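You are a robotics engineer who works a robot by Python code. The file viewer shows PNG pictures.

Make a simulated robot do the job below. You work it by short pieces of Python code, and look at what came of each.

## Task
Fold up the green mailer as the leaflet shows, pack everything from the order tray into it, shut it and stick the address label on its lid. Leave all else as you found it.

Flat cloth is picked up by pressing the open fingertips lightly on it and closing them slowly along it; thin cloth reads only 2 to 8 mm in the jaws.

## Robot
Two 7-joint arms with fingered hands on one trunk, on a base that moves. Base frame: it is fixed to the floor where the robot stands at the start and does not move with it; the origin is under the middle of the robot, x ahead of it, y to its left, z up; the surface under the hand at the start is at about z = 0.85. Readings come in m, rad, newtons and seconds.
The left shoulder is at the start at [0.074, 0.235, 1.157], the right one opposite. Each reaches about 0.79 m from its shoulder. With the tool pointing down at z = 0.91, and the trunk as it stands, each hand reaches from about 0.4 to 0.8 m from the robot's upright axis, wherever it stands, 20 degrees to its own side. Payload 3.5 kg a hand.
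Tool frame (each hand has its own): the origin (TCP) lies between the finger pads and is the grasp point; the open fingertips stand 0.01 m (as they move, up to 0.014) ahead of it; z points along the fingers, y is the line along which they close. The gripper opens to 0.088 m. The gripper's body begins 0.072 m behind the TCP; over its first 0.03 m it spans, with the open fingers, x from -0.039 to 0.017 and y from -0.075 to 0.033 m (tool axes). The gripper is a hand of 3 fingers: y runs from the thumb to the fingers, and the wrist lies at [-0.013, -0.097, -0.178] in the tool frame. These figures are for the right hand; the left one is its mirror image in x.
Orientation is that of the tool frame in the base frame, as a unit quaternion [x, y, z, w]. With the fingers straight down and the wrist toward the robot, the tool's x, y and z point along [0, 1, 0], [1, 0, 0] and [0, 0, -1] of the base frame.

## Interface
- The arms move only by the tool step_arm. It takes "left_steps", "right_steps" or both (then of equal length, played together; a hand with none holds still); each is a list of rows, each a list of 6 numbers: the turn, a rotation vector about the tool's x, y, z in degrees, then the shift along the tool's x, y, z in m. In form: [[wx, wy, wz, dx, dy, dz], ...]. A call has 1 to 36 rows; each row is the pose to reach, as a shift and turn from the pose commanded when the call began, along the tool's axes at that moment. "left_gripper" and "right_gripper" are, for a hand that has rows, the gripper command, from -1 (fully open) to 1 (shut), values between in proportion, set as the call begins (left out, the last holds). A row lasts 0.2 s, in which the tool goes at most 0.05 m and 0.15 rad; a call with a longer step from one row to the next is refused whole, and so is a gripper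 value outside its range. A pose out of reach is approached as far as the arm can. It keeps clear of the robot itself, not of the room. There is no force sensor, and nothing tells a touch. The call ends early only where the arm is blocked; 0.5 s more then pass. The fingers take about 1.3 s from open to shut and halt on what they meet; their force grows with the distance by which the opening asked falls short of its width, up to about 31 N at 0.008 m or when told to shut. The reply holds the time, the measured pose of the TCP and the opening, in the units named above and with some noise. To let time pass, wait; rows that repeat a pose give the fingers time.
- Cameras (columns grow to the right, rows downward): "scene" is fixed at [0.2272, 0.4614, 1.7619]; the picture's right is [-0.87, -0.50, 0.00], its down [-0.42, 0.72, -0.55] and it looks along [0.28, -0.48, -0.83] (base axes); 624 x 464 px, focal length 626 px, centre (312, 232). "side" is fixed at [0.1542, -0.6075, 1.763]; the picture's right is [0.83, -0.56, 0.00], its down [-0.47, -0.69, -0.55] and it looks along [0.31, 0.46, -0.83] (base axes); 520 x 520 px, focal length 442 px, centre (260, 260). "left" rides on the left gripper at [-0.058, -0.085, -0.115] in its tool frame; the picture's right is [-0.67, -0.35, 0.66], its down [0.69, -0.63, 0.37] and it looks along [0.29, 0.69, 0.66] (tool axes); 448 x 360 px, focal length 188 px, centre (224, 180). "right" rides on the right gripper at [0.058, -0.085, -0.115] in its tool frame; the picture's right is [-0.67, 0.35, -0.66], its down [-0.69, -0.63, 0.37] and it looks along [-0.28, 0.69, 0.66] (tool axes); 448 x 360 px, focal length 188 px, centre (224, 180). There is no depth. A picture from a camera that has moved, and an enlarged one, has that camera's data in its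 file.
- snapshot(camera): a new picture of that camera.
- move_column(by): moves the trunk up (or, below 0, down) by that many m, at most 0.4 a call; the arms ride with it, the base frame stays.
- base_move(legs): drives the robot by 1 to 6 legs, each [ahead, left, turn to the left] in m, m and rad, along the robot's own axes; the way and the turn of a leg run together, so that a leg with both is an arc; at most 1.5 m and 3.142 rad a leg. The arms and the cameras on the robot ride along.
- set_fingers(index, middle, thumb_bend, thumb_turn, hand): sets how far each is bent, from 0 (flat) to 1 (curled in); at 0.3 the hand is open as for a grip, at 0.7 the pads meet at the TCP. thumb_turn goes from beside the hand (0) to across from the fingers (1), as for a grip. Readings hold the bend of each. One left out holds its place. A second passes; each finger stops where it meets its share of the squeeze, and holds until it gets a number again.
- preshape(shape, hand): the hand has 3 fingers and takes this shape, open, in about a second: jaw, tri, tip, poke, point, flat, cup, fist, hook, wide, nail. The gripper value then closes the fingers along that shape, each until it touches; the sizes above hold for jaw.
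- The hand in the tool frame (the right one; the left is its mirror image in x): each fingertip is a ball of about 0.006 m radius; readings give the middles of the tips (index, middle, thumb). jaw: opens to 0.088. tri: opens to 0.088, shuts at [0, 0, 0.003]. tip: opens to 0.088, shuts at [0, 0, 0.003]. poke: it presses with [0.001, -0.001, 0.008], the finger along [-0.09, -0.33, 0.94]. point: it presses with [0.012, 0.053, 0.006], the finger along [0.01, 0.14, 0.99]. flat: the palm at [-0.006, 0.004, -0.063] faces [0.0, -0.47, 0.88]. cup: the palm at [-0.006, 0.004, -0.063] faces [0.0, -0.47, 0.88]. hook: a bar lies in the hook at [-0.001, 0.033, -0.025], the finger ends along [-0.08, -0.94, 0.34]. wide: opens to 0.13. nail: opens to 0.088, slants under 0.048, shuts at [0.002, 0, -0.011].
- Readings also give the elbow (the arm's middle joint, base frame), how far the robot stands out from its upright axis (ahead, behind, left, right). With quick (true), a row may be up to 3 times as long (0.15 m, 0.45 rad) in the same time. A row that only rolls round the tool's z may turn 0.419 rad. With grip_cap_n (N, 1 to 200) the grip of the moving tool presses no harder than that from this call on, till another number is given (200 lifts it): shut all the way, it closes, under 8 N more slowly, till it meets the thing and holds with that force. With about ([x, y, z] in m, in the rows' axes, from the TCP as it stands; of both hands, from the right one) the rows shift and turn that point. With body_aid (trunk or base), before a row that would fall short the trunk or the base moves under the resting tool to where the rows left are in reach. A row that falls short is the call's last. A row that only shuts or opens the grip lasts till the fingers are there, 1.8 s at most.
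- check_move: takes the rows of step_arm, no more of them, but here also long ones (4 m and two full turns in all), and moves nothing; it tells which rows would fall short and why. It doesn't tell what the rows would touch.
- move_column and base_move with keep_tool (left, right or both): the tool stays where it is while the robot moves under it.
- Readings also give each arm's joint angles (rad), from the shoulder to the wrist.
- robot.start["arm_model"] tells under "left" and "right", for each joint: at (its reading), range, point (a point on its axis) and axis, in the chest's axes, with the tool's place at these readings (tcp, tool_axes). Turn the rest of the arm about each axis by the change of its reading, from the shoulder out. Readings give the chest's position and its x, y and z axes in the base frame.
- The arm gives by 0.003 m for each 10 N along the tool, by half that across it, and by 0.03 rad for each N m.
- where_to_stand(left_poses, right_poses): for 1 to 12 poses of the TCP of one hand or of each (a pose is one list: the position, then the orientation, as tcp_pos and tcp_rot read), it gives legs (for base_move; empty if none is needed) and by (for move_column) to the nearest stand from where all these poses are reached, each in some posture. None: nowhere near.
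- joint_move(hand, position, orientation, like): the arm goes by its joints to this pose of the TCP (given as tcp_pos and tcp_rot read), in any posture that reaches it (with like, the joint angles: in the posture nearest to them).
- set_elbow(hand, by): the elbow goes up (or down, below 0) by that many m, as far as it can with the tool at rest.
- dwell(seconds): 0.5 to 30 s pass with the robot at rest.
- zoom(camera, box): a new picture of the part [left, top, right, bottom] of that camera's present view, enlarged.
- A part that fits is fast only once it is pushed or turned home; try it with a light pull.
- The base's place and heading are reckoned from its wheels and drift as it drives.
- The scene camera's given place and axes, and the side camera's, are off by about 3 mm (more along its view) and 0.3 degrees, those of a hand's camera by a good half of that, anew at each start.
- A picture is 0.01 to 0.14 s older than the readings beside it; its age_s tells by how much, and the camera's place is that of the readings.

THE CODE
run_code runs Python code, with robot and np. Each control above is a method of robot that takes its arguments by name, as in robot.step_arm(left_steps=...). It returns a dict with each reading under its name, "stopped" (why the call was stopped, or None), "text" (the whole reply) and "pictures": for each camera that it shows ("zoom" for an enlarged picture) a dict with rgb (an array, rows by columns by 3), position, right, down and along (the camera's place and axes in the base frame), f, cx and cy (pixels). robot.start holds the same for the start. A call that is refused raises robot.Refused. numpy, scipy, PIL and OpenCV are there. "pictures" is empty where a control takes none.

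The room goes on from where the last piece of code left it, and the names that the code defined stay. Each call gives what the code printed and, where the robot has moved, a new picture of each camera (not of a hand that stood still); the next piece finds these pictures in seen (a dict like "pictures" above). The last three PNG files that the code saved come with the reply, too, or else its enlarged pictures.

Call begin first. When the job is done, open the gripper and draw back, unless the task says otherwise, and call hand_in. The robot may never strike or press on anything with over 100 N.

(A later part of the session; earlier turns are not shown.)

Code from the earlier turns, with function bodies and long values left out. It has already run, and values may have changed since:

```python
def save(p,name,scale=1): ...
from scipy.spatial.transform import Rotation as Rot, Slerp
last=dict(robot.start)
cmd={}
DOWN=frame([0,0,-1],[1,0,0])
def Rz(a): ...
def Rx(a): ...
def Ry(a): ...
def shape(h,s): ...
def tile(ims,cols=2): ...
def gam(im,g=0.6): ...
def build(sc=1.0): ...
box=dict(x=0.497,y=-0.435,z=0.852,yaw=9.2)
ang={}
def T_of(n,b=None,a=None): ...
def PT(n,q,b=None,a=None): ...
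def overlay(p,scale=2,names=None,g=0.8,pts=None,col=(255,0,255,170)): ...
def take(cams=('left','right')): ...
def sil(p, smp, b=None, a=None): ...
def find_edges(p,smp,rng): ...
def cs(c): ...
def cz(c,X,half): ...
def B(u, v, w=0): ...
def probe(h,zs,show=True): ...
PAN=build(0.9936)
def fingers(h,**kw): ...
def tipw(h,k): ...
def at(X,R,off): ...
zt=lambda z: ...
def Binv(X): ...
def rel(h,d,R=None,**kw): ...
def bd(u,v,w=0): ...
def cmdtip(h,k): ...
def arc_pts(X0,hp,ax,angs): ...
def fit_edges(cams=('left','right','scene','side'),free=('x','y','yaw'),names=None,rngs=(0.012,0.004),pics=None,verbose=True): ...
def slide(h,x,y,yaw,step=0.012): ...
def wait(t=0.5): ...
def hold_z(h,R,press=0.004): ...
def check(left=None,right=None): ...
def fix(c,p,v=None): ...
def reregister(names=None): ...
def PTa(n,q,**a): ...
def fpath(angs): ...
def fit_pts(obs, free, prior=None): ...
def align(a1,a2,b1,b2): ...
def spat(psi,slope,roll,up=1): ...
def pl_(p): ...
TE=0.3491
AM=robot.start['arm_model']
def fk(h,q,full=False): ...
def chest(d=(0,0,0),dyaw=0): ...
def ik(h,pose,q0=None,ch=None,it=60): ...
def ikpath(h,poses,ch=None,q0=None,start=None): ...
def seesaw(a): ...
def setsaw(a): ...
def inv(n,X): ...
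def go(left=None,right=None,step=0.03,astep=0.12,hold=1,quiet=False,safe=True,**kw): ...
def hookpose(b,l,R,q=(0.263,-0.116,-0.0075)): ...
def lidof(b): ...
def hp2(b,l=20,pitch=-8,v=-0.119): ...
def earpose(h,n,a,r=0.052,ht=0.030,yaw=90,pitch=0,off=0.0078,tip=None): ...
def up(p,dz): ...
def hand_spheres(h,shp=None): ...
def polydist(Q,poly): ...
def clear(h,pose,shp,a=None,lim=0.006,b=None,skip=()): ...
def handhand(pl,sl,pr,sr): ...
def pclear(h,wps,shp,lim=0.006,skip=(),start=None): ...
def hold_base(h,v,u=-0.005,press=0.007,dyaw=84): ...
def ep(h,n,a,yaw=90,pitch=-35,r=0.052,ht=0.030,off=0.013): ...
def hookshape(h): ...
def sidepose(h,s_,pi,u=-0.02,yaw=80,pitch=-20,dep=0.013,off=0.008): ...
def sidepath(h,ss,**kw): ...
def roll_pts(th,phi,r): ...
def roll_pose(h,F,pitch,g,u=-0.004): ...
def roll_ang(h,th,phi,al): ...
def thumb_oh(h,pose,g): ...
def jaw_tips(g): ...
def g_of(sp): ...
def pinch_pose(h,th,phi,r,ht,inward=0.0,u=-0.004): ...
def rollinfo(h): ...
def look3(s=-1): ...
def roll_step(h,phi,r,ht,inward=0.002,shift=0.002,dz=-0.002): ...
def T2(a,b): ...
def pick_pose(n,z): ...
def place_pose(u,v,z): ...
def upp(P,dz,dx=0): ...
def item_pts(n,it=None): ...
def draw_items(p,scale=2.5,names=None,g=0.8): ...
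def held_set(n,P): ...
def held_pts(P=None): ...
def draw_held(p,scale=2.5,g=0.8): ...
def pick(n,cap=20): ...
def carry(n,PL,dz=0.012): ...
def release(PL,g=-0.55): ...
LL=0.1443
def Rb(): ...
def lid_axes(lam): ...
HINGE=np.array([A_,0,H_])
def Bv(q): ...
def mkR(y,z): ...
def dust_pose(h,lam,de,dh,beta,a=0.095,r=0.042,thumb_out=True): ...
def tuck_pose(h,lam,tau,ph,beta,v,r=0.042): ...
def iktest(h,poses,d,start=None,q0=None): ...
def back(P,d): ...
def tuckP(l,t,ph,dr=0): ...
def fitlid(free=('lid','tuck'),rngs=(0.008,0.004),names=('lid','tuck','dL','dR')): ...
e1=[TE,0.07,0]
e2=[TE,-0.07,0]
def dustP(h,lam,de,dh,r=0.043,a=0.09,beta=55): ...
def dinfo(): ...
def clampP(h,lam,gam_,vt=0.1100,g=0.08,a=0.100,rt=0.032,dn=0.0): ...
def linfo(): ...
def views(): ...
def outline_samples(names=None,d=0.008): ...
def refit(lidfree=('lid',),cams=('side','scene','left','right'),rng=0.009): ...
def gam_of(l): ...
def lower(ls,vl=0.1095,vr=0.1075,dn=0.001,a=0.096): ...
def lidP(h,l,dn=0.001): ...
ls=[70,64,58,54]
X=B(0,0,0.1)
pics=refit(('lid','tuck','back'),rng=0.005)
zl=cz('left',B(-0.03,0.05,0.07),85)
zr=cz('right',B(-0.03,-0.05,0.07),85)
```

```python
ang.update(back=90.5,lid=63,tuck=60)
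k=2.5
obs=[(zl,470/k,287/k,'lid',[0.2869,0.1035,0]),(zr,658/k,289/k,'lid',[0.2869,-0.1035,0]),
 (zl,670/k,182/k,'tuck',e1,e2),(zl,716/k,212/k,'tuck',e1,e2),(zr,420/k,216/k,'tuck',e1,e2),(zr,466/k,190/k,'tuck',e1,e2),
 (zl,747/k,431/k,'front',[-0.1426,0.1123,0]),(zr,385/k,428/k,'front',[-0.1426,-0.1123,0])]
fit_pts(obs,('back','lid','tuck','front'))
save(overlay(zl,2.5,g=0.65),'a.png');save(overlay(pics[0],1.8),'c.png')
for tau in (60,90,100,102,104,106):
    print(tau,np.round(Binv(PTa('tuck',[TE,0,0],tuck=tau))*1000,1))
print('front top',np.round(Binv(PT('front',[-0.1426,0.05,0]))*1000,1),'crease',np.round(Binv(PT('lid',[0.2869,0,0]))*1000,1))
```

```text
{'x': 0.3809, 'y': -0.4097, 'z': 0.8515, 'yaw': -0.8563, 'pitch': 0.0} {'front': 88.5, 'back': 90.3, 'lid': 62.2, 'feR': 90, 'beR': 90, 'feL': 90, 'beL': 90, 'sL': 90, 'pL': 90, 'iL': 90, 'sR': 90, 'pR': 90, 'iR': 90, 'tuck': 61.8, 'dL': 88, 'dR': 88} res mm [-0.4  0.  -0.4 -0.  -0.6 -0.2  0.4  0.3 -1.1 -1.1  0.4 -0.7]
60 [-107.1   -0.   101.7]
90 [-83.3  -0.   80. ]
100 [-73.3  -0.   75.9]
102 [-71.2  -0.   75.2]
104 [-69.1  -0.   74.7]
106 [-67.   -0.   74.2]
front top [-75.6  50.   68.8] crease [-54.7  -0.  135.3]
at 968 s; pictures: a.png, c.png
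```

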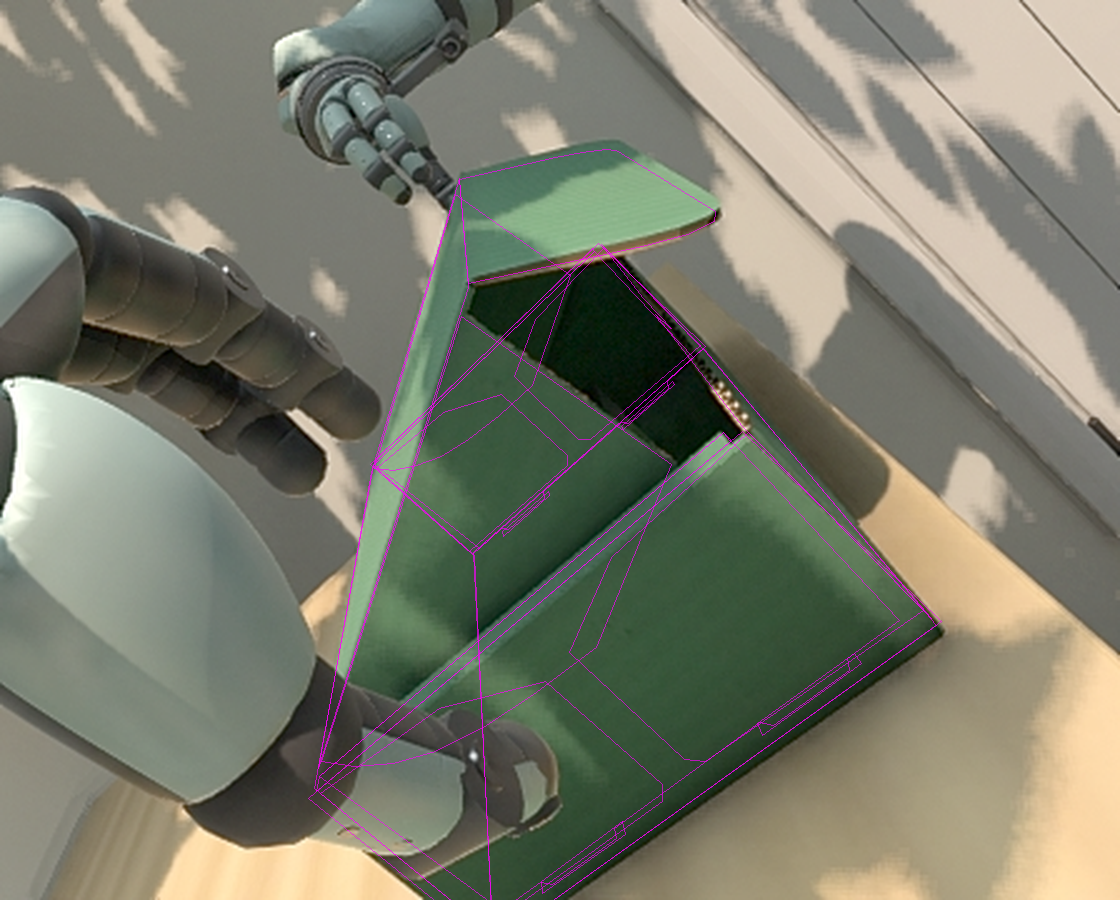

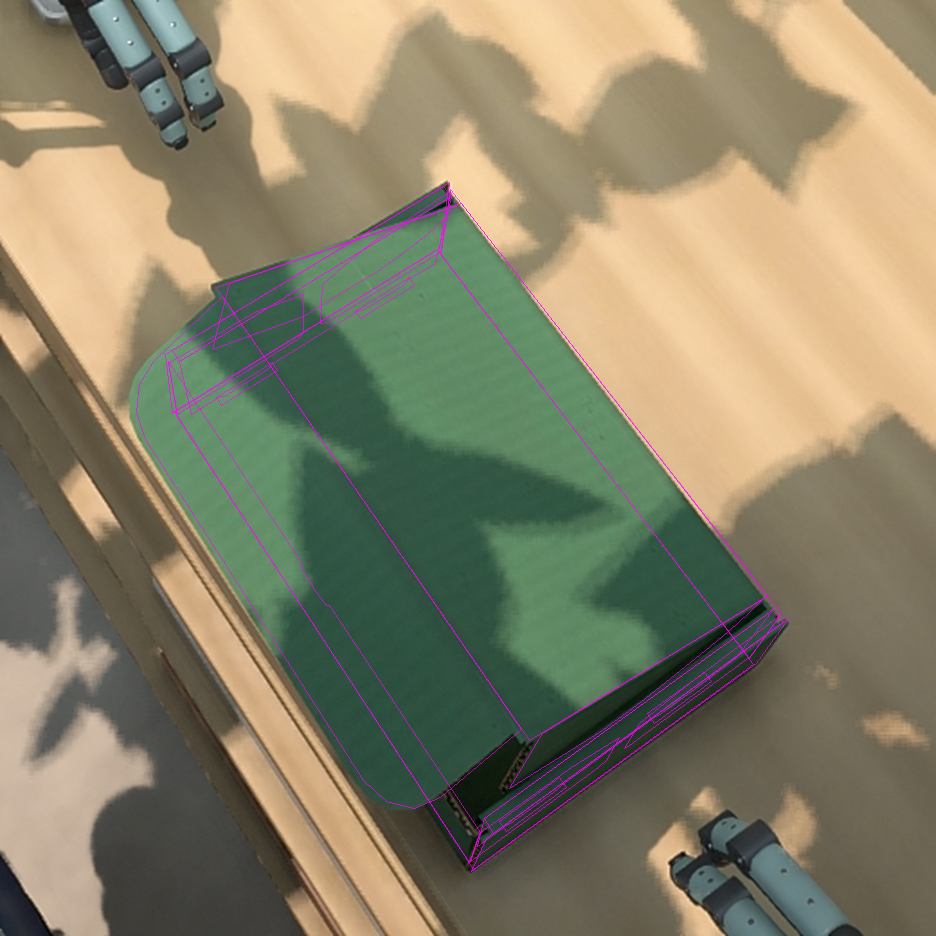

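```python
import inspect
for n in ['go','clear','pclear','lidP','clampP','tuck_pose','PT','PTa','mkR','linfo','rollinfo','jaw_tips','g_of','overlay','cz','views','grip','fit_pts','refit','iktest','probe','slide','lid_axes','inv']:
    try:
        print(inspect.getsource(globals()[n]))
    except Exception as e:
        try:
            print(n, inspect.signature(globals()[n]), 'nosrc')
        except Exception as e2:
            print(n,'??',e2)
print(box, ang)
```

```text
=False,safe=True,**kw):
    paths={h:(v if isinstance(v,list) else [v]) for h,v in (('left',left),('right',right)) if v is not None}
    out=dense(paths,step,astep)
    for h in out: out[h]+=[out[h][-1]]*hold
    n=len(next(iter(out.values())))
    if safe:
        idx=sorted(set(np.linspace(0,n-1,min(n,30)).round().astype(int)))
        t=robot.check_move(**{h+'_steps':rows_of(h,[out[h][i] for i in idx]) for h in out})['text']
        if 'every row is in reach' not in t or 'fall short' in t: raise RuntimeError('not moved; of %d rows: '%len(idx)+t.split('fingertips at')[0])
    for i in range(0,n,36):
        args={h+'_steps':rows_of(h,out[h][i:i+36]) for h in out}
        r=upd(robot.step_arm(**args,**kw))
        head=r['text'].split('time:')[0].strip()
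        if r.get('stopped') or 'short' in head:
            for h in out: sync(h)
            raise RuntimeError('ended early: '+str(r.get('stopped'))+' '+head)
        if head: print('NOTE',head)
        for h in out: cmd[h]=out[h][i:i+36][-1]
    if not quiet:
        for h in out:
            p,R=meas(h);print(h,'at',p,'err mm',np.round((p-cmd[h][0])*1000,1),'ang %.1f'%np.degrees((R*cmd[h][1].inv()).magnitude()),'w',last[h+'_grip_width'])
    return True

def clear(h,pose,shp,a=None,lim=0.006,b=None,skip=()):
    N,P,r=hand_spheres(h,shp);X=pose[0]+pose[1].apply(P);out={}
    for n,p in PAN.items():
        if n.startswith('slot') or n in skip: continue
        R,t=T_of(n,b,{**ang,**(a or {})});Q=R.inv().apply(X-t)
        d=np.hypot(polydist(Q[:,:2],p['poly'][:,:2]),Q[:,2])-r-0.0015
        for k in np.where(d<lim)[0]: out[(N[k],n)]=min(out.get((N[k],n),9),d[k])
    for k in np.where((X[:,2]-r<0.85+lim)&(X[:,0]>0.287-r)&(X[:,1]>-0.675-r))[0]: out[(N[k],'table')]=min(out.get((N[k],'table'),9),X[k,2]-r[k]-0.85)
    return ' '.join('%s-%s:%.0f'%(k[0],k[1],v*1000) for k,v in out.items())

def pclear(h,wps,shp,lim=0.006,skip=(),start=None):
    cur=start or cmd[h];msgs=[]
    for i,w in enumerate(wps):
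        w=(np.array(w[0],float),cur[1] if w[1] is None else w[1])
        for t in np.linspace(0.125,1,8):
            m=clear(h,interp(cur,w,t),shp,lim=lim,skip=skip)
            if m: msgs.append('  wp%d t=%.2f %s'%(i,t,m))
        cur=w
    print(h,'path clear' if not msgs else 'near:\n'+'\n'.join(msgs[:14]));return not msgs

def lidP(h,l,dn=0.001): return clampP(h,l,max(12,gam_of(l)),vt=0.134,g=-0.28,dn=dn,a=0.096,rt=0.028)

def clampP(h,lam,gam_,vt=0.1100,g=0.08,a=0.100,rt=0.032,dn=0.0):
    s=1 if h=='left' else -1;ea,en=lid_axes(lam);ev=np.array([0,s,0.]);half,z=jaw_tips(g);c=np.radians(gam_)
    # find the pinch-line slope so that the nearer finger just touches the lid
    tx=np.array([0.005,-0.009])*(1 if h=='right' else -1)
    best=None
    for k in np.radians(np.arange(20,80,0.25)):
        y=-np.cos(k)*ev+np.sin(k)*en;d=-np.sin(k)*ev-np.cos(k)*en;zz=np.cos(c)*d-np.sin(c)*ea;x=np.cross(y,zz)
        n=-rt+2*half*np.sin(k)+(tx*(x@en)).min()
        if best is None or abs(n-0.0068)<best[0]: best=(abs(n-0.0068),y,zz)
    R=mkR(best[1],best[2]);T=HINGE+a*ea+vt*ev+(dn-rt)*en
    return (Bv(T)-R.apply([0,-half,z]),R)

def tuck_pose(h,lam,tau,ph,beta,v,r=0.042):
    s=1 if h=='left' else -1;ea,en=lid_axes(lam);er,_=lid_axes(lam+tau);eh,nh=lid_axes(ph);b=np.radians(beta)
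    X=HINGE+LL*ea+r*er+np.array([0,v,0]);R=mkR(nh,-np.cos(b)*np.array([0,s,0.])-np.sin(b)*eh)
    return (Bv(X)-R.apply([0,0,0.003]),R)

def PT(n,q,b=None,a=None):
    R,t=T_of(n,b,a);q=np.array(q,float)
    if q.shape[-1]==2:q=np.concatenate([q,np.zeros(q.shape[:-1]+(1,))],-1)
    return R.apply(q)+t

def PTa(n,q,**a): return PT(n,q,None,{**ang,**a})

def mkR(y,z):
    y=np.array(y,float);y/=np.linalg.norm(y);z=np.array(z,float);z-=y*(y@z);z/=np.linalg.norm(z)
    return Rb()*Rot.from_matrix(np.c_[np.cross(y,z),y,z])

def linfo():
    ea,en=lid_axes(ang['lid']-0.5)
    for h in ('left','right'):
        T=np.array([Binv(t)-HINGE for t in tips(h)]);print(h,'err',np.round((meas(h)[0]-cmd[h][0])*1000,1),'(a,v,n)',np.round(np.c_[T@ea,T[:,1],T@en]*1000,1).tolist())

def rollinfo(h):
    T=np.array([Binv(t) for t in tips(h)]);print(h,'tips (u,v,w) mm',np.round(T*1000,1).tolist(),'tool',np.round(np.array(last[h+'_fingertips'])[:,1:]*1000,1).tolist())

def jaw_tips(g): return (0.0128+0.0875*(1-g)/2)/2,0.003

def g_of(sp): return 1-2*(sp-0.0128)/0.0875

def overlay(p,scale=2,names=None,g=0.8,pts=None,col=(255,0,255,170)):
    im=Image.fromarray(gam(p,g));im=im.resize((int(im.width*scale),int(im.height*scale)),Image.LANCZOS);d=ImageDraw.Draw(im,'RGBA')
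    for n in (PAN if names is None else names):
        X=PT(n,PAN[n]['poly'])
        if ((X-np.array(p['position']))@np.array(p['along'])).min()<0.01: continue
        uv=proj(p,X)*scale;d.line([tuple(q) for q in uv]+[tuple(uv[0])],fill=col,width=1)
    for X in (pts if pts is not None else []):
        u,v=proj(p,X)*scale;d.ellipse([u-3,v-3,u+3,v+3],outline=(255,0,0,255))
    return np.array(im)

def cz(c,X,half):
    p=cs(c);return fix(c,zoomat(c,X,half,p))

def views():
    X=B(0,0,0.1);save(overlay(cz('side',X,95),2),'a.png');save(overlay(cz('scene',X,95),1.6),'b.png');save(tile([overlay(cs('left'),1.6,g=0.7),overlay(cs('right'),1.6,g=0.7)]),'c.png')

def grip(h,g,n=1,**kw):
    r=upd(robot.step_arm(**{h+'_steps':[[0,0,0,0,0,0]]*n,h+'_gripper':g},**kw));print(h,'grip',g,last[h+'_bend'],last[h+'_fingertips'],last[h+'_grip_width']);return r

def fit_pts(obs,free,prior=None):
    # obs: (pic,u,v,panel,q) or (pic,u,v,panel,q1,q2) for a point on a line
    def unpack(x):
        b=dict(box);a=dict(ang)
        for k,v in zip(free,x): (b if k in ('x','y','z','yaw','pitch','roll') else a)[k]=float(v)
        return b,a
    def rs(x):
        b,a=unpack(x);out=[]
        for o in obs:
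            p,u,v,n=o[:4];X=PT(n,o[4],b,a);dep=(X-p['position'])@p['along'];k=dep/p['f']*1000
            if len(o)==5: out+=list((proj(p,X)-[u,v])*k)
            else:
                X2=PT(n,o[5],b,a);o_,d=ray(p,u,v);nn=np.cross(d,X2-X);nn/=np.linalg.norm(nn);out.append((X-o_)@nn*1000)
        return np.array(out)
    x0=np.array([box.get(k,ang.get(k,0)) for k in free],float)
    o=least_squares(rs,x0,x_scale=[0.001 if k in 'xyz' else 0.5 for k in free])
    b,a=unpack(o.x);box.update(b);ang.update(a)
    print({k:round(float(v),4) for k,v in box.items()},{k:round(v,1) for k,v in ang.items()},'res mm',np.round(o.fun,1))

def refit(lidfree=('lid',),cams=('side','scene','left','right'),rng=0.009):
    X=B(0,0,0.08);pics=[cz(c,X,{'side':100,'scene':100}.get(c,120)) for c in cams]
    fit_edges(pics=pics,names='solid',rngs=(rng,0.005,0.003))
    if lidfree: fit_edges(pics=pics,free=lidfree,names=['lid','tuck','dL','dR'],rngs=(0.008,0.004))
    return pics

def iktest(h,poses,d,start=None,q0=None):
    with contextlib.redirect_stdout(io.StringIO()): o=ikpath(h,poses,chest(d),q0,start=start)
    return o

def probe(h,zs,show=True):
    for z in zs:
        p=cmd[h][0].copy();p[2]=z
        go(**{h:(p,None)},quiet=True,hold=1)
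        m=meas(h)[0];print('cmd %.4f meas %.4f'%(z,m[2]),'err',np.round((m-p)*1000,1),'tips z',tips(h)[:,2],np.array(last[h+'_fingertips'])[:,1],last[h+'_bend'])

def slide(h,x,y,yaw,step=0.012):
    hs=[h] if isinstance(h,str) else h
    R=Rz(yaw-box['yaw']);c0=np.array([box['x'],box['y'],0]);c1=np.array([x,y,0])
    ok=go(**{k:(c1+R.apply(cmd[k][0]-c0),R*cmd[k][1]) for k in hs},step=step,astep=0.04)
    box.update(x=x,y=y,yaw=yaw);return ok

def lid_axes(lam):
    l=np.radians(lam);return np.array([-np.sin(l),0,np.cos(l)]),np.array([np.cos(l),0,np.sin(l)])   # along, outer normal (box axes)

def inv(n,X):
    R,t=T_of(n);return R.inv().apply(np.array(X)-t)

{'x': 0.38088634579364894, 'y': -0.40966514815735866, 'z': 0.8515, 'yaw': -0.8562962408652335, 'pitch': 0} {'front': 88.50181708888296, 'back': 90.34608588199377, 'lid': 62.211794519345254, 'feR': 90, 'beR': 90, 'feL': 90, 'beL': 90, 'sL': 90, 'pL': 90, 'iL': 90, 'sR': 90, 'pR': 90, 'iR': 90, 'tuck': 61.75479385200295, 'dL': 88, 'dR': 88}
at 968 s; pictures: none, as the robot has not moved
```

```python
views()
for n in ['lid','tuck','dL','dR','front']:
    print(n,{k:(np.round(v,4).tolist() if isinstance(v,np.ndarray) else v) for k,v in PAN[n].items()})
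```

```text
lid {'par': 'back', 'hp': [0.1426, 0.0, 0.0], 'ax': [0.0, -1.0, 0.0], 'poly': [[0.1426, 0.1039, 0.0], [0.2869, 0.1039, 0.0], [0.2869, -0.1039, 0.0], [0.1426, -0.1039, 0.0]]}
tuck {'par': 'lid', 'hp': [0.2869, 0.0, 0.0], 'ax': [0.0, -1.0, 0.0], 'poly': [[0.2869, 0.0994, 0.0], [0.3276, 0.0994, 0.0], [0.3385, 0.0964, 0.0], [0.3465, 0.0884, 0.0], [0.3494, 0.0775, 0.0], [0.3494, -0.0775, 0.0], [0.3465, -0.0884, 0.0], [0.3385, -0.0964, 0.0], [0.3276, -0.0994, 0.0], [0.2869, -0.0994, 0.0]]}
dL {'par': 'lid', 'hp': [0.0, 0.1039, 0.0], 'ax': [1.0, 0.0, 0.0], 'poly': [[0.1451, 0.1043, 0.0], [0.1467, 0.1135, 0.0], [0.1518, 0.1234, 0.0], [0.1598, 0.1333, 0.0], [0.1717, 0.1433, 0.0], [0.1872, 0.1532, 0.0], [0.2055, 0.1631, 0.0], [0.2591, 0.1631, 0.0], [0.2798, 0.1043, 0.0]]}
dR {'par': 'lid', 'hp': [0.0, -0.1039, 0.0], 'ax': [-1.0, 0.0, 0.0], 'poly': [[0.1451, -0.1043, 0.0], [0.1467, -0.1135, 0.0], [0.1518, -0.1234, 0.0], [0.1598, -0.1333, 0.0], [0.1717, -0.1433, 0.0], [0.1872, -0.1532, 0.0], [0.2055, -0.1631, 0.0], [0.2591, -0.1631, 0.0], [0.2798, -0.1043, 0.0]]}
front {'par': 'base', 'hp': [-0.0738, 0.0, 0.0], 'ax': [0.0, 1.0, 0.0], 'poly': [[-0.0738, 0.1123, 0.0], [-0.1426, 0.1123, 0.0], [-0.1426, 0.0109, 0.0], [-0.1346, 0.0079, 0.0], [-0.1317, 0.0, 0.0], [-0.1346, -0.0079, 0.0], [-0.1426, -0.0109, 0.0], [-0.1426, -0.1123, 0.0], [-0.0738, -0.1123, 0.0]]}
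at 968 s; pictures: a.png, b.png, c.png
```

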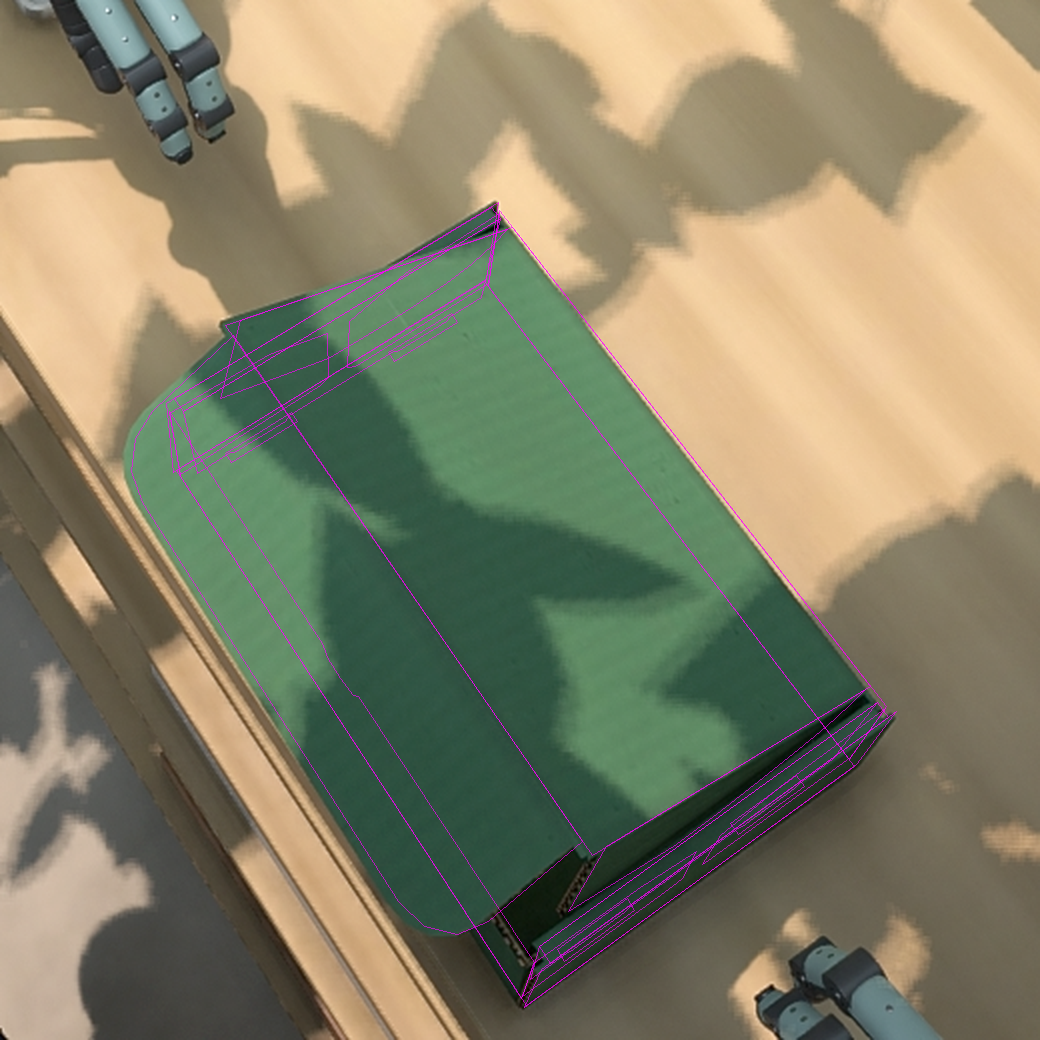

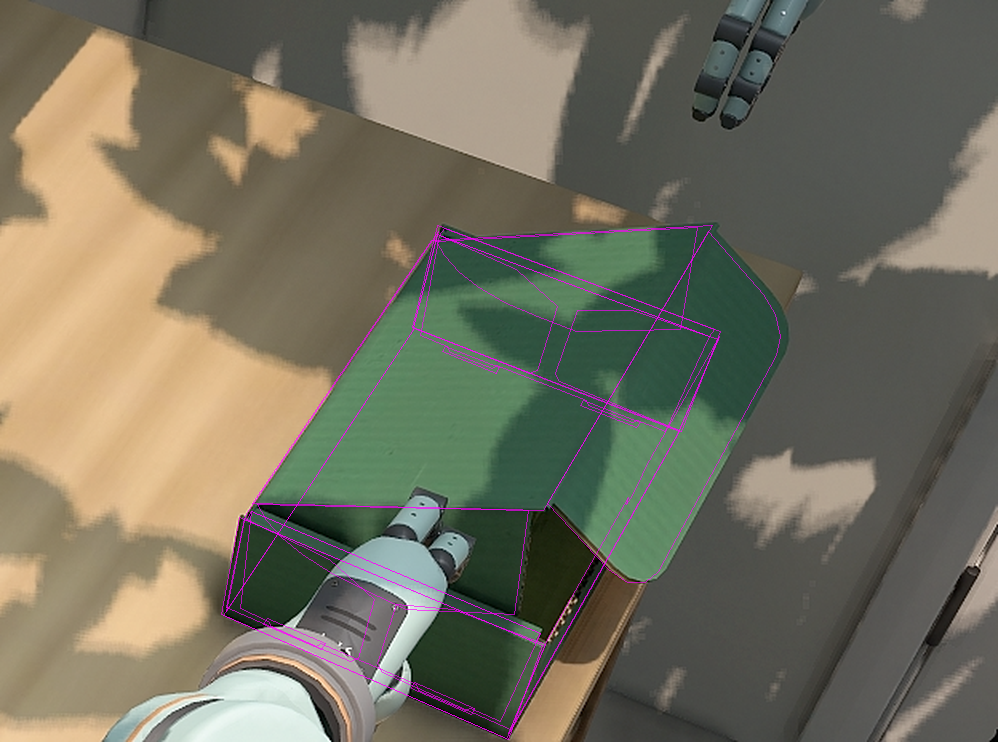

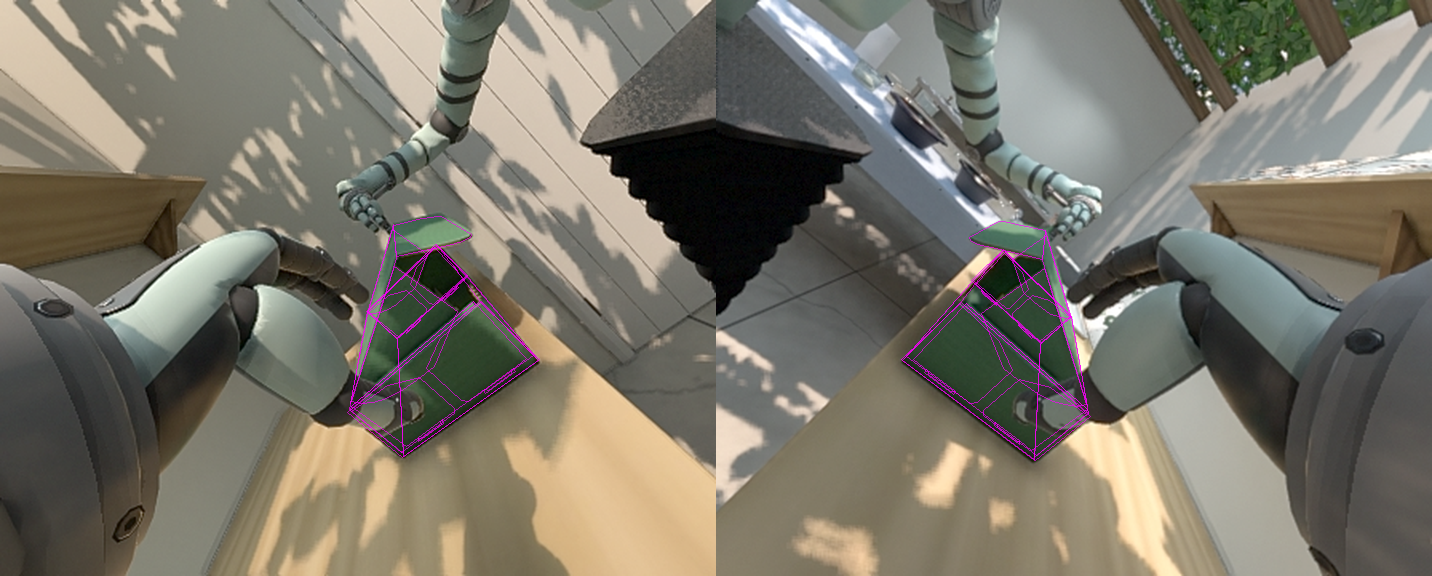

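```python
def thumbP(lam,tau,tilt,g,r=0.042,v=0.0,dn=0.0):
    ea,en=lid_axes(lam);er,nr=lid_axes(lam+tau);half,z=jaw_tips(g)
    T=HINGE+LL*ea+r*er+(0.0075+dn)*nr+np.array([0,v,0]);t=np.radians(tilt)
    R=mkR([np.cos(t),0,np.sin(t)],[np.sin(t),0,-np.cos(t)])
    return (Bv(T)-R.apply([0,-half,z]),R)
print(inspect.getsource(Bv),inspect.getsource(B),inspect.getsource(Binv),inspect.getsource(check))
G=-0.45
print('spacing',2*jaw_tips(G)[0])
for lam,tau,tilt in [(62,62,28),(62,80,28),(62,95,28),(62,104,28),(62,104,22),(62,104,18),(66,104,24),(70,103,26),(72,102,28)]:
    P=thumbP(lam,tau,tilt,G)
    half,z=jaw_tips(G);F=Binv(P[0]+P[1].apply([0,half,z]))-HINGE;ea,en=lid_axes(lam)
    print(lam,tau,tilt,'thumb',np.round(Binv(P[0]+P[1].apply([0,-half,z]))*1000,1),'finger a,n',round(F@ea*1000,1),round(F@en*1000,1),'tip',np.round(Binv(PTa('tuck',[0.3494,0],lid=lam,tuck=tau))*1000,1),clear('right',P,2*half-0.012,{'lid':lam,'tuck':tau}))
Rf=Rb()*Rz(-90)*DOWN
for tl in (0,12,20):
    Rt=Rf*Rot.from_euler('y',tl,degrees=True)
    Pf=(B(0.0738+0.0075,0,0.056)-Rt.apply([0.005,0,-0.012]),Rt)
    print(tl,clear('left',Pf,'wide'),'wrist',Pf[0]+Rt.apply([0.013,-0.097,-0.178]))
    for d in (0,-0.04):
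        o=iktest('left',[Pf],(d,0,0),start=cmd['left']);print('  base',d,[(round(e,4),np.round(q,2)) for q,e,p in o])
for d in (0,-0.04):
    o=iktest('right',[thumbP(62,62,24,G,dn=0.04),thumbP(62,62,24,G),thumbP(62,104,24,G),thumbP(72,102,28,G)],(d,0,0),start=cmd['right'])
    for q,e,p in o: print('right base',d,round(e,4),np.round(q,2),np.round(p[3],2))
print(AM['right']['range'])
```

```text
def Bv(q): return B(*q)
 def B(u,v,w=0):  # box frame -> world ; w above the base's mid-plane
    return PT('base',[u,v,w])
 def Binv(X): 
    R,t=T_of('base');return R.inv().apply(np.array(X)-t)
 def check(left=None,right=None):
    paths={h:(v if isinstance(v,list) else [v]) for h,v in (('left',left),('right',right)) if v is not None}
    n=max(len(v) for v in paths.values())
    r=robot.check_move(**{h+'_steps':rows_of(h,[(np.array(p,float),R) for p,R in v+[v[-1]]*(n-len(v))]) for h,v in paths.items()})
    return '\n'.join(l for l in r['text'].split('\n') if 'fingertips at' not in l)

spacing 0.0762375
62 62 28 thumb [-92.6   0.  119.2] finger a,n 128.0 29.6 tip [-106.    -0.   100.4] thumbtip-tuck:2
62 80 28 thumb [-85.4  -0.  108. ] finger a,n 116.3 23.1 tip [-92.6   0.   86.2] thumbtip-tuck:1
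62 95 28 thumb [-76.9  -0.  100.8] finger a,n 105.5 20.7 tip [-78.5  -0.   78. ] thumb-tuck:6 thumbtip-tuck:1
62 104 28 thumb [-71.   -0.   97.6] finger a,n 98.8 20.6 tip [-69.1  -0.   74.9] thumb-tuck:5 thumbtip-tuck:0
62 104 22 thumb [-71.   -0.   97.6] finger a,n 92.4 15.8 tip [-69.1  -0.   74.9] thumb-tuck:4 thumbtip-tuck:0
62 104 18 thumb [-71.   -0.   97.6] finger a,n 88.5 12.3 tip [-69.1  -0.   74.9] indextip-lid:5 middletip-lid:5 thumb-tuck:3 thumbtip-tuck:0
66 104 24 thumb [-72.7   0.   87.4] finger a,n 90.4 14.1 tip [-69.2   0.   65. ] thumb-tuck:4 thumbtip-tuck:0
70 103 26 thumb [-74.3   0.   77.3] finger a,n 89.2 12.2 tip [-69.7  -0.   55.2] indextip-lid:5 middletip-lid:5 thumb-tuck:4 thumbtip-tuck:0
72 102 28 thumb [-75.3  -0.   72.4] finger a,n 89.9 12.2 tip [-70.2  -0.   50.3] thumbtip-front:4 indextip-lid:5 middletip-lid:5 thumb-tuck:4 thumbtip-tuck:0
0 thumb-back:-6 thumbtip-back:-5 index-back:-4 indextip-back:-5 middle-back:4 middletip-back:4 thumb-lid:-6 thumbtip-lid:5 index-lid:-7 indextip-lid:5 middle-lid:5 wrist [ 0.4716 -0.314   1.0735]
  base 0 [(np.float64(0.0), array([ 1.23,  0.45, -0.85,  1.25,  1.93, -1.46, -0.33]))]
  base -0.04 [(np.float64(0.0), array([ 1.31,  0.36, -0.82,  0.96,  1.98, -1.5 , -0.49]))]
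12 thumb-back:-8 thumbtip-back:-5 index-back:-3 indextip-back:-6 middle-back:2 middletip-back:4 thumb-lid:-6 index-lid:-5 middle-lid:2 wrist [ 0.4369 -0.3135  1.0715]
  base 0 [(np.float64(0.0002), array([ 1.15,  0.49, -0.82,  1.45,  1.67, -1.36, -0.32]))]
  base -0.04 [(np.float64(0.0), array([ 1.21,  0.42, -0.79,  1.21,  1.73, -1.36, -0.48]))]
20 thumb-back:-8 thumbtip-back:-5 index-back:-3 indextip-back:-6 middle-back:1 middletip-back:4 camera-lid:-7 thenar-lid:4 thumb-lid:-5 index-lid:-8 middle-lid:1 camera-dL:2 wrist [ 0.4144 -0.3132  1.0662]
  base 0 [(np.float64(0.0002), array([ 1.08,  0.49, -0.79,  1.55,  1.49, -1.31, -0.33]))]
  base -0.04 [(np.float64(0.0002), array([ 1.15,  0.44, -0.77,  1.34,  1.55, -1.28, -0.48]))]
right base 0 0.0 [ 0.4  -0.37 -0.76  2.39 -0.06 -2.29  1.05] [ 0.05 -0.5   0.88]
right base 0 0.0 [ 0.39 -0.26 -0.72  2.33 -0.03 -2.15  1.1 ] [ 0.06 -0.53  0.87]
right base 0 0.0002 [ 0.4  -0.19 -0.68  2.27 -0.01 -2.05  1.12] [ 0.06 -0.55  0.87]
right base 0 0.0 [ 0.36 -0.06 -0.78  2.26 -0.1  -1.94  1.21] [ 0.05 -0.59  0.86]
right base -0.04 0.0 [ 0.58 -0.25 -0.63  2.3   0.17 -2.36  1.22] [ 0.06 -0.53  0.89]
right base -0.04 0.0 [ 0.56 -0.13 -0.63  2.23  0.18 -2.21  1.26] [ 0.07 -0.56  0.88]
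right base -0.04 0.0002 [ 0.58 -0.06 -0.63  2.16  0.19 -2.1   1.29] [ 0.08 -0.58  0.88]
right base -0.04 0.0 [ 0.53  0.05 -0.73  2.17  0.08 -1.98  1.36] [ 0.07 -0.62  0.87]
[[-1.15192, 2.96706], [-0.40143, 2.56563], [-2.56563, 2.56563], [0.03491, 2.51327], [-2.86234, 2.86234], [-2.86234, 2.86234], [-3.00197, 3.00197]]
at 968 s; pictures: none, as the robot has not moved
```

```python
def fenceP(gap=0.0,w=0.054,tl=-6):
    Rt=Rb()*Rz(-92)*DOWN*Rot.from_euler('y',tl,degrees=True)
    return (B(0.0756+0.0015+0.006+gap,0,w)-Rt.apply([-0.0025,0,-0.012]),Rt)
P=fenceP()
print([np.round(Binv(P[0]+P[1].apply(t))*1000,1) for t in ([-0.005,0.070,-0.012],[0.009,0.071,-0.011],[0,-0.071,-0.012])],clear('left',P,'wide'))
print(np.round(Binv(PT('back',[0.1426,0]))*1000,1))
Rf=P[1]
wps=[(B(0.03,0.19,0.17),Rb()*Rz(-90)*Ry(-15)*DOWN),(B(0.105,0.06,0.14),Rf),(fenceP(0.018,0.10)[0],Rf),fenceP(0.015),fenceP(0.003)]
pclear('left',wps,'wide')
print(check(left=wps))
```

```text
[array([ 78.2, -69.9,  54.3]), array([ 91.9, -71.4,  51.8]), array([88.1, 70.9, 53.7])] index-back:-3 indextip-back:-3 index-lid:-2
[73.4 -0.  68.8]
left near:
  wp4 t=0.62 index-back:5 indextip-back:5 index-lid:5
  wp4 t=0.75 index-back:3 indextip-back:3 index-lid:4
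  wp4 t=0.88 index-back:2 indextip-back:2 index-lid:2
  wp4 t=1.00 index-back:0 indextip-back:0 index-lid:1
every row is in reach
at 968 s; pictures: scene, side
```

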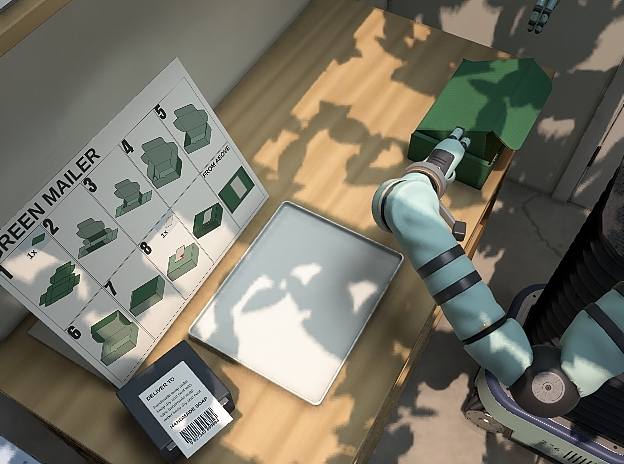

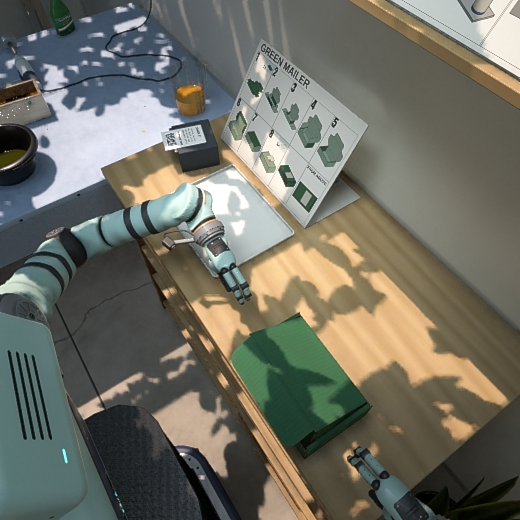

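```python
def fenceP(gap=0.0,w=0.054,tl=-6):
    Rt=Rb()*Rz(-88)*DOWN*Rot.from_euler('y',tl,degrees=True)
    return (B(0.0735+0.0015+0.006+gap,0,w)-Rt.apply([-0.0025,0,-0.012]),Rt)
P=fenceP()
print([np.round(Binv(P[0]+P[1].apply(t))*1000,1) for t in ([-0.005,0.070,-0.012],[0.009,0.071,-0.011],[0,-0.071,-0.012])],clear('left',P,'wide'))
Rf=P[1]
wps=[(B(0.03,0.19,0.17),Rb()*Rz(-90)*Ry(-15)*DOWN),(B(0.105,0.06,0.14),Rf),(fenceP(0.018,0.10)[0],Rf),fenceP(0.015),fenceP(0.004)]
pclear('left',wps,'wide')
go(left=wps[0]);shape('left','wide')
go(left=wps[1:3]);go(left=wps[3:],step=0.012);wait(0.5)
rollinfo('left');print(last['left_fingertips'],last['left_elbow'] if 'left_elbow' in last else '')
views()
```

```text
[array([ 81. , -70. ,  54.3]), array([ 94.8, -70.6,  51.8]), array([81. , 71. , 53.7])] thumb-back:0 thumbtip-back:-0 index-back:-0 indextip-back:-0 thumb-lid:1 index-lid:-0
left near:
  wp4 t=0.88 thumb-back:6 thumbtip-back:5 index-back:5 indextip-back:5 index-lid:5
  wp4 t=1.00 thumb-back:4 thumbtip-back:4 index-back:4 indextip-back:4 thumb-lid:5 index-lid:4
left at [ 0.4133 -0.2212  1.022 ] err mm [-0.4 -1.1  0.5] ang 0.2 w 0.0541
left wide [0.14, 0.16, 0.0, 1.0] [[-0.0056, 0.07, -0.0122], [0.0093, 0.0703, -0.0102], [0.0002, -0.0698, -0.0117]] 0.129
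left at [ 0.4807 -0.4133  0.9401] err mm [-0.4 -2.2  0.8] ang 0.3 w 0.1298
left at [ 0.4674 -0.4135  0.8922] err mm [ 0.3 -2.6 -1.1] ang 0.3 w 0.1298
left tips (u,v,w) mm [[84.9, -72.9, 53.7], [98.8, -73.3, 50.9], [84.9, 68.6, 52.6]] tool [[70.0, -12.2], [70.9, -10.9], [-71.4, -12.4]]
[[-0.0056, 0.07, -0.0122], [0.0085, 0.0709, -0.0109], [-0.0006, -0.0714, -0.0124]] [0.2756, -0.1296, 1.0507]
at 974 s; pictures: scene, left, side, a.png, b.png, c.png
```

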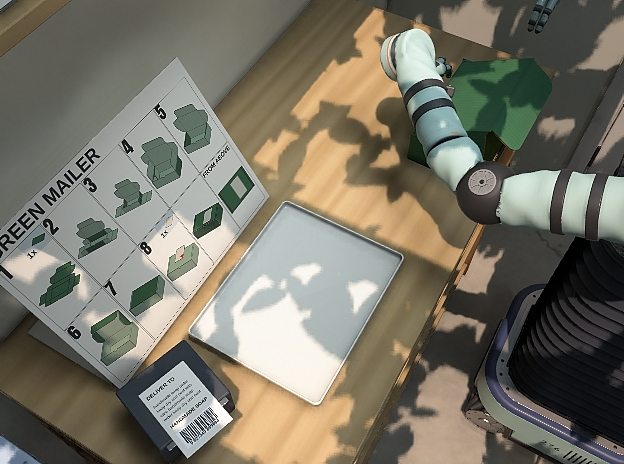

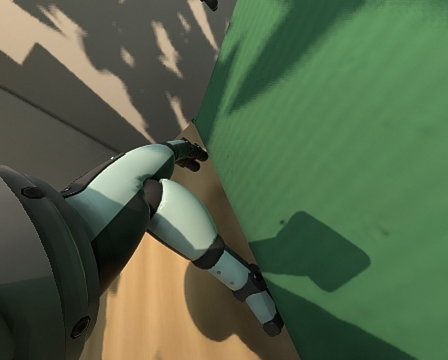

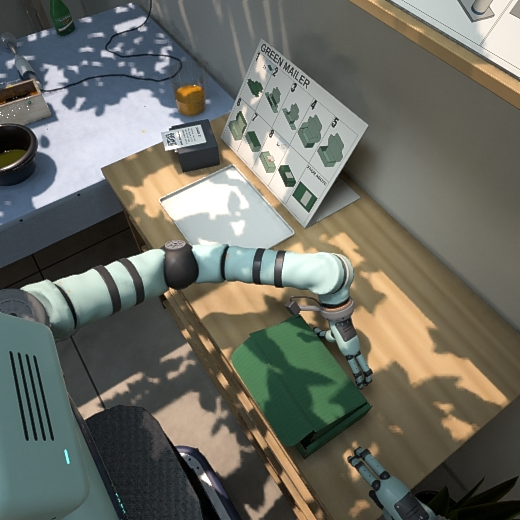

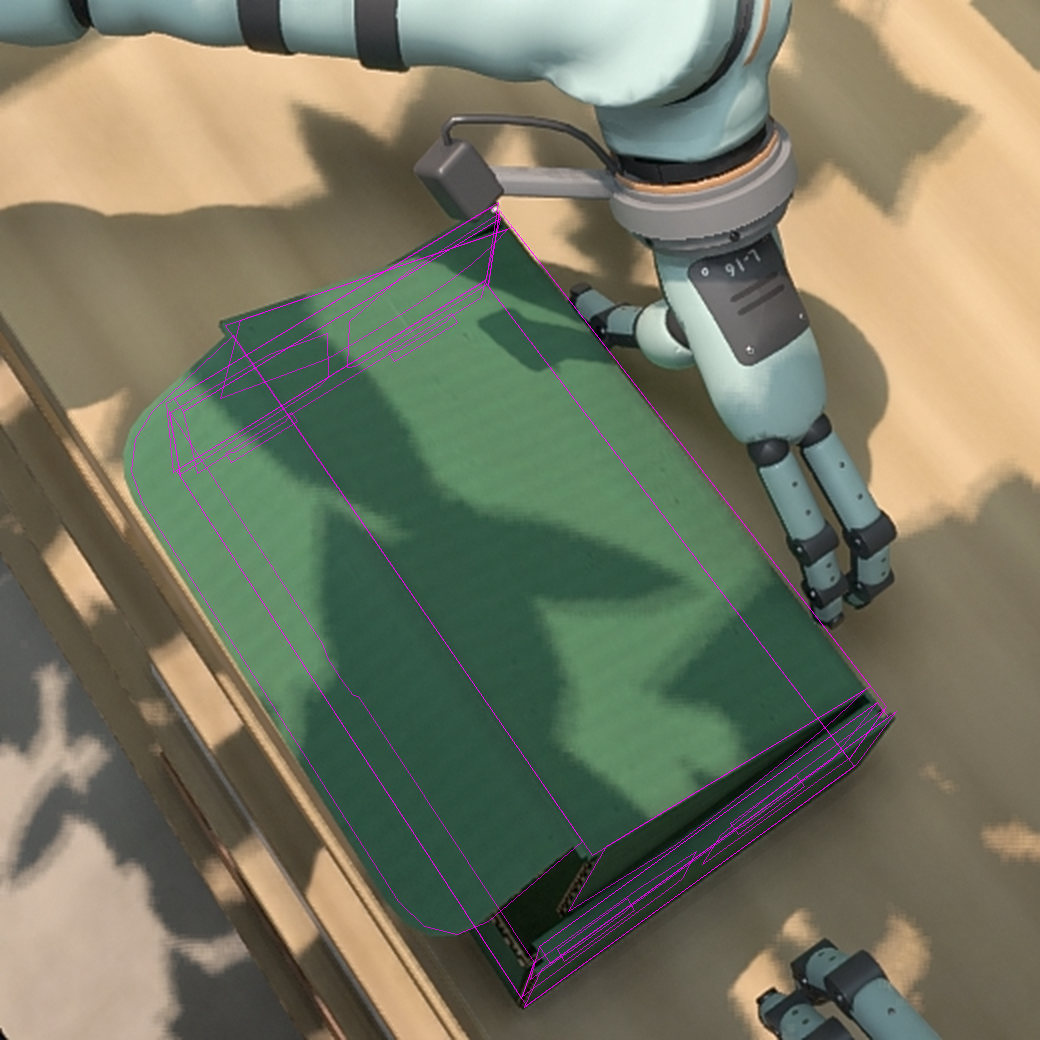

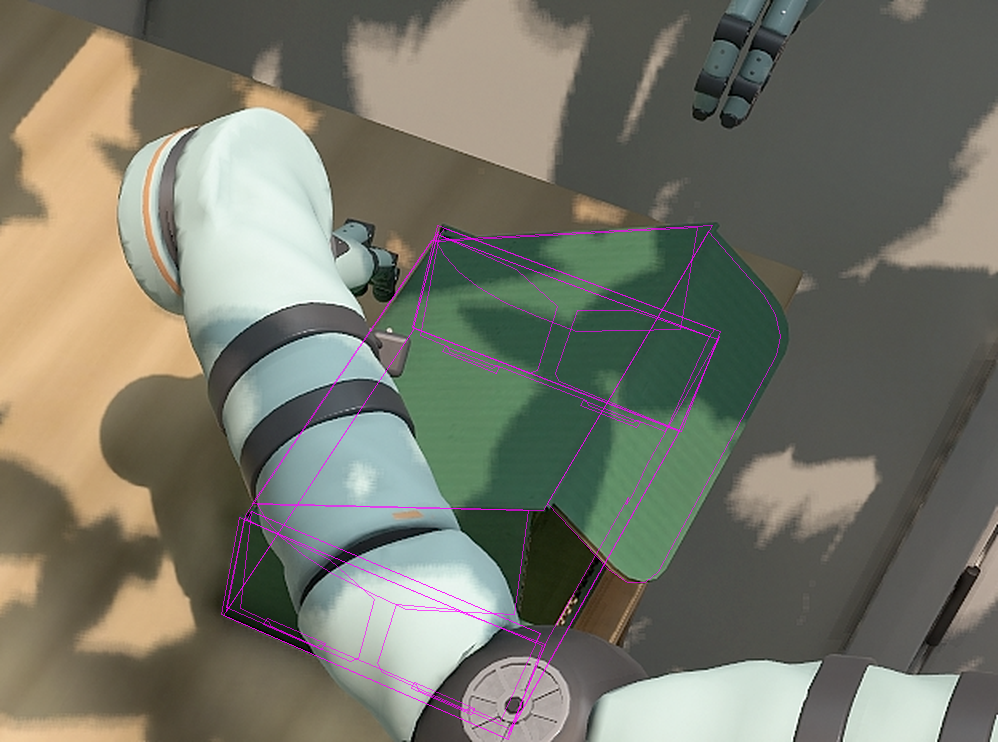

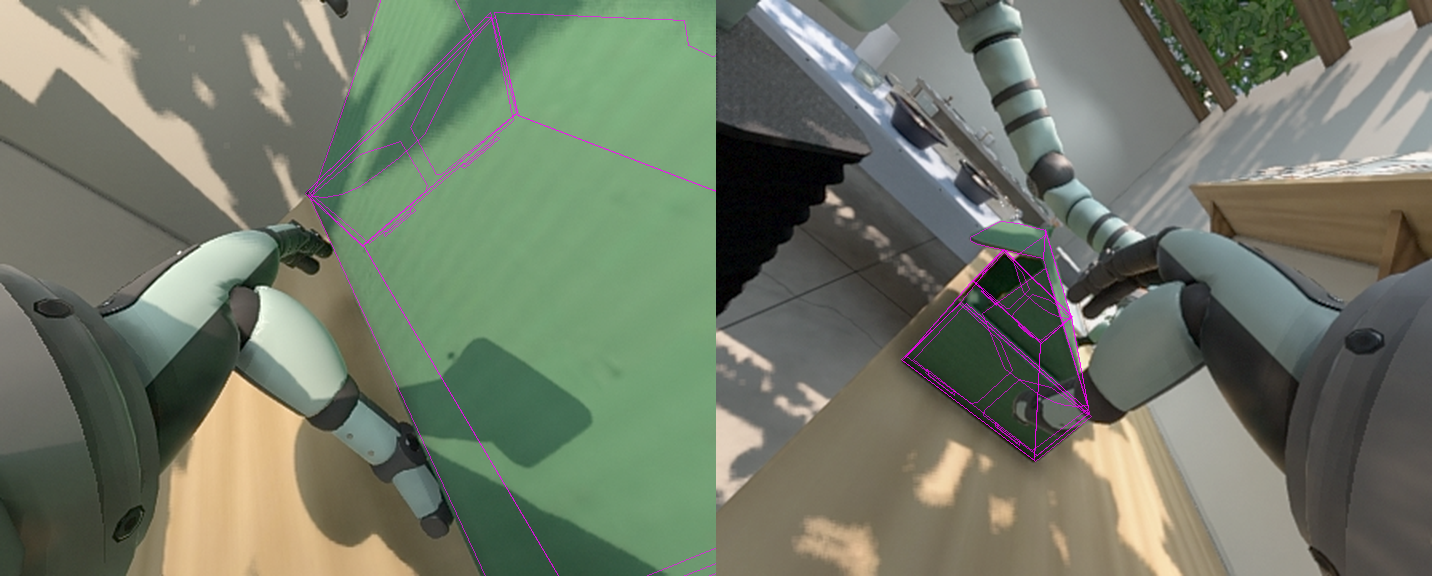

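```python
go(left=fenceP(0.0),step=0.004)
G=-0.2;TL=26
P0=thumbP(62.2,61,TL,G,r=0.046,dn=0.006)
wps=[(B(-0.04,-0.19,0.19),Rb()*Rz(65)*Ry(-25)*DOWN),(B(-0.055,-0.09,0.20),Rb()*Rz(25)*Ry(-20)*DOWN),(P0[0]+[0,0,0.045],P0[1]),P0]
pclear('right',wps,0.056)
print(check(right=wps))
print([handhand(cmd['left'],'wide',w,0.056) for w in wps+[thumbP(62,106,TL,G),thumbP(72,103,32,G)]])
go(right=wps[:3],right_gripper=G)
go(right=wps[3],step=0.012);wait(0.5)
rollinfo('right')
def views2():
    X=B(-0.04,0,0.1);save(overlay(cz('side',X,80),2),'a.png');save(overlay(cz('scene',X,80),1.6),'b.png');save(overlay(cs('right'),2.5,g=0.7),'c.png')
views2()
```

```text
left at [ 0.4624 -0.414   0.8923] err mm [-0.7 -3.1 -1. ] ang 0.3 w 0.1298
right path clear
right hand would fall short: row 2, 3, 4 (row 2: joint 4 at its end (1 is at the shoulder); short by 0.044 m and 0.297 rad; another posture of the arm reaches the last pose; with body_aid the robot looks for a place from which the rows are in reach)
['palm/middletip 179 mm', 'palm/middletip 138 mm', 'camera/indextip 87 mm', 'camera/indextip 82 mm', 'camera/index 69 mm', 'camera/index 80 mm']
Traceback (most recent call last):
  File "code164", line 8, in <module>
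    go(right=wps[:3],right_gripper=G)
    ~~^^^^^^^^^^^^^^^^^^^^^^^^^^^^^^^
  File "code46", line 11, in go
    if 'every row is in reach' not in t or 'fall short' in t: raise RuntimeError('not moved; of %d rows: '%len(idx)+t.split('fingertips at')[0])
                                                              ^^^^^^^^^^^^^^^^^^^^^^^^^^^^^^^^^^^^^^^^^^^^^^^^^^^^^^^^^^^^^^^^^^^^^^^^^^^^^^^^^^
RuntimeError: not moved; of 16 rows: right hand would fall short: row 9, 10, 11, 12, 13, 14, 15, 16 (row 9: joint 4 at its end (1 is at the shoulder); short by 0.009 m and 0.07 rad; another posture of the arm reaches the last pose; with body_aid the robot looks for a place from which the rows are in reach)
right
at 976 s; pictures: scene, left, side
```

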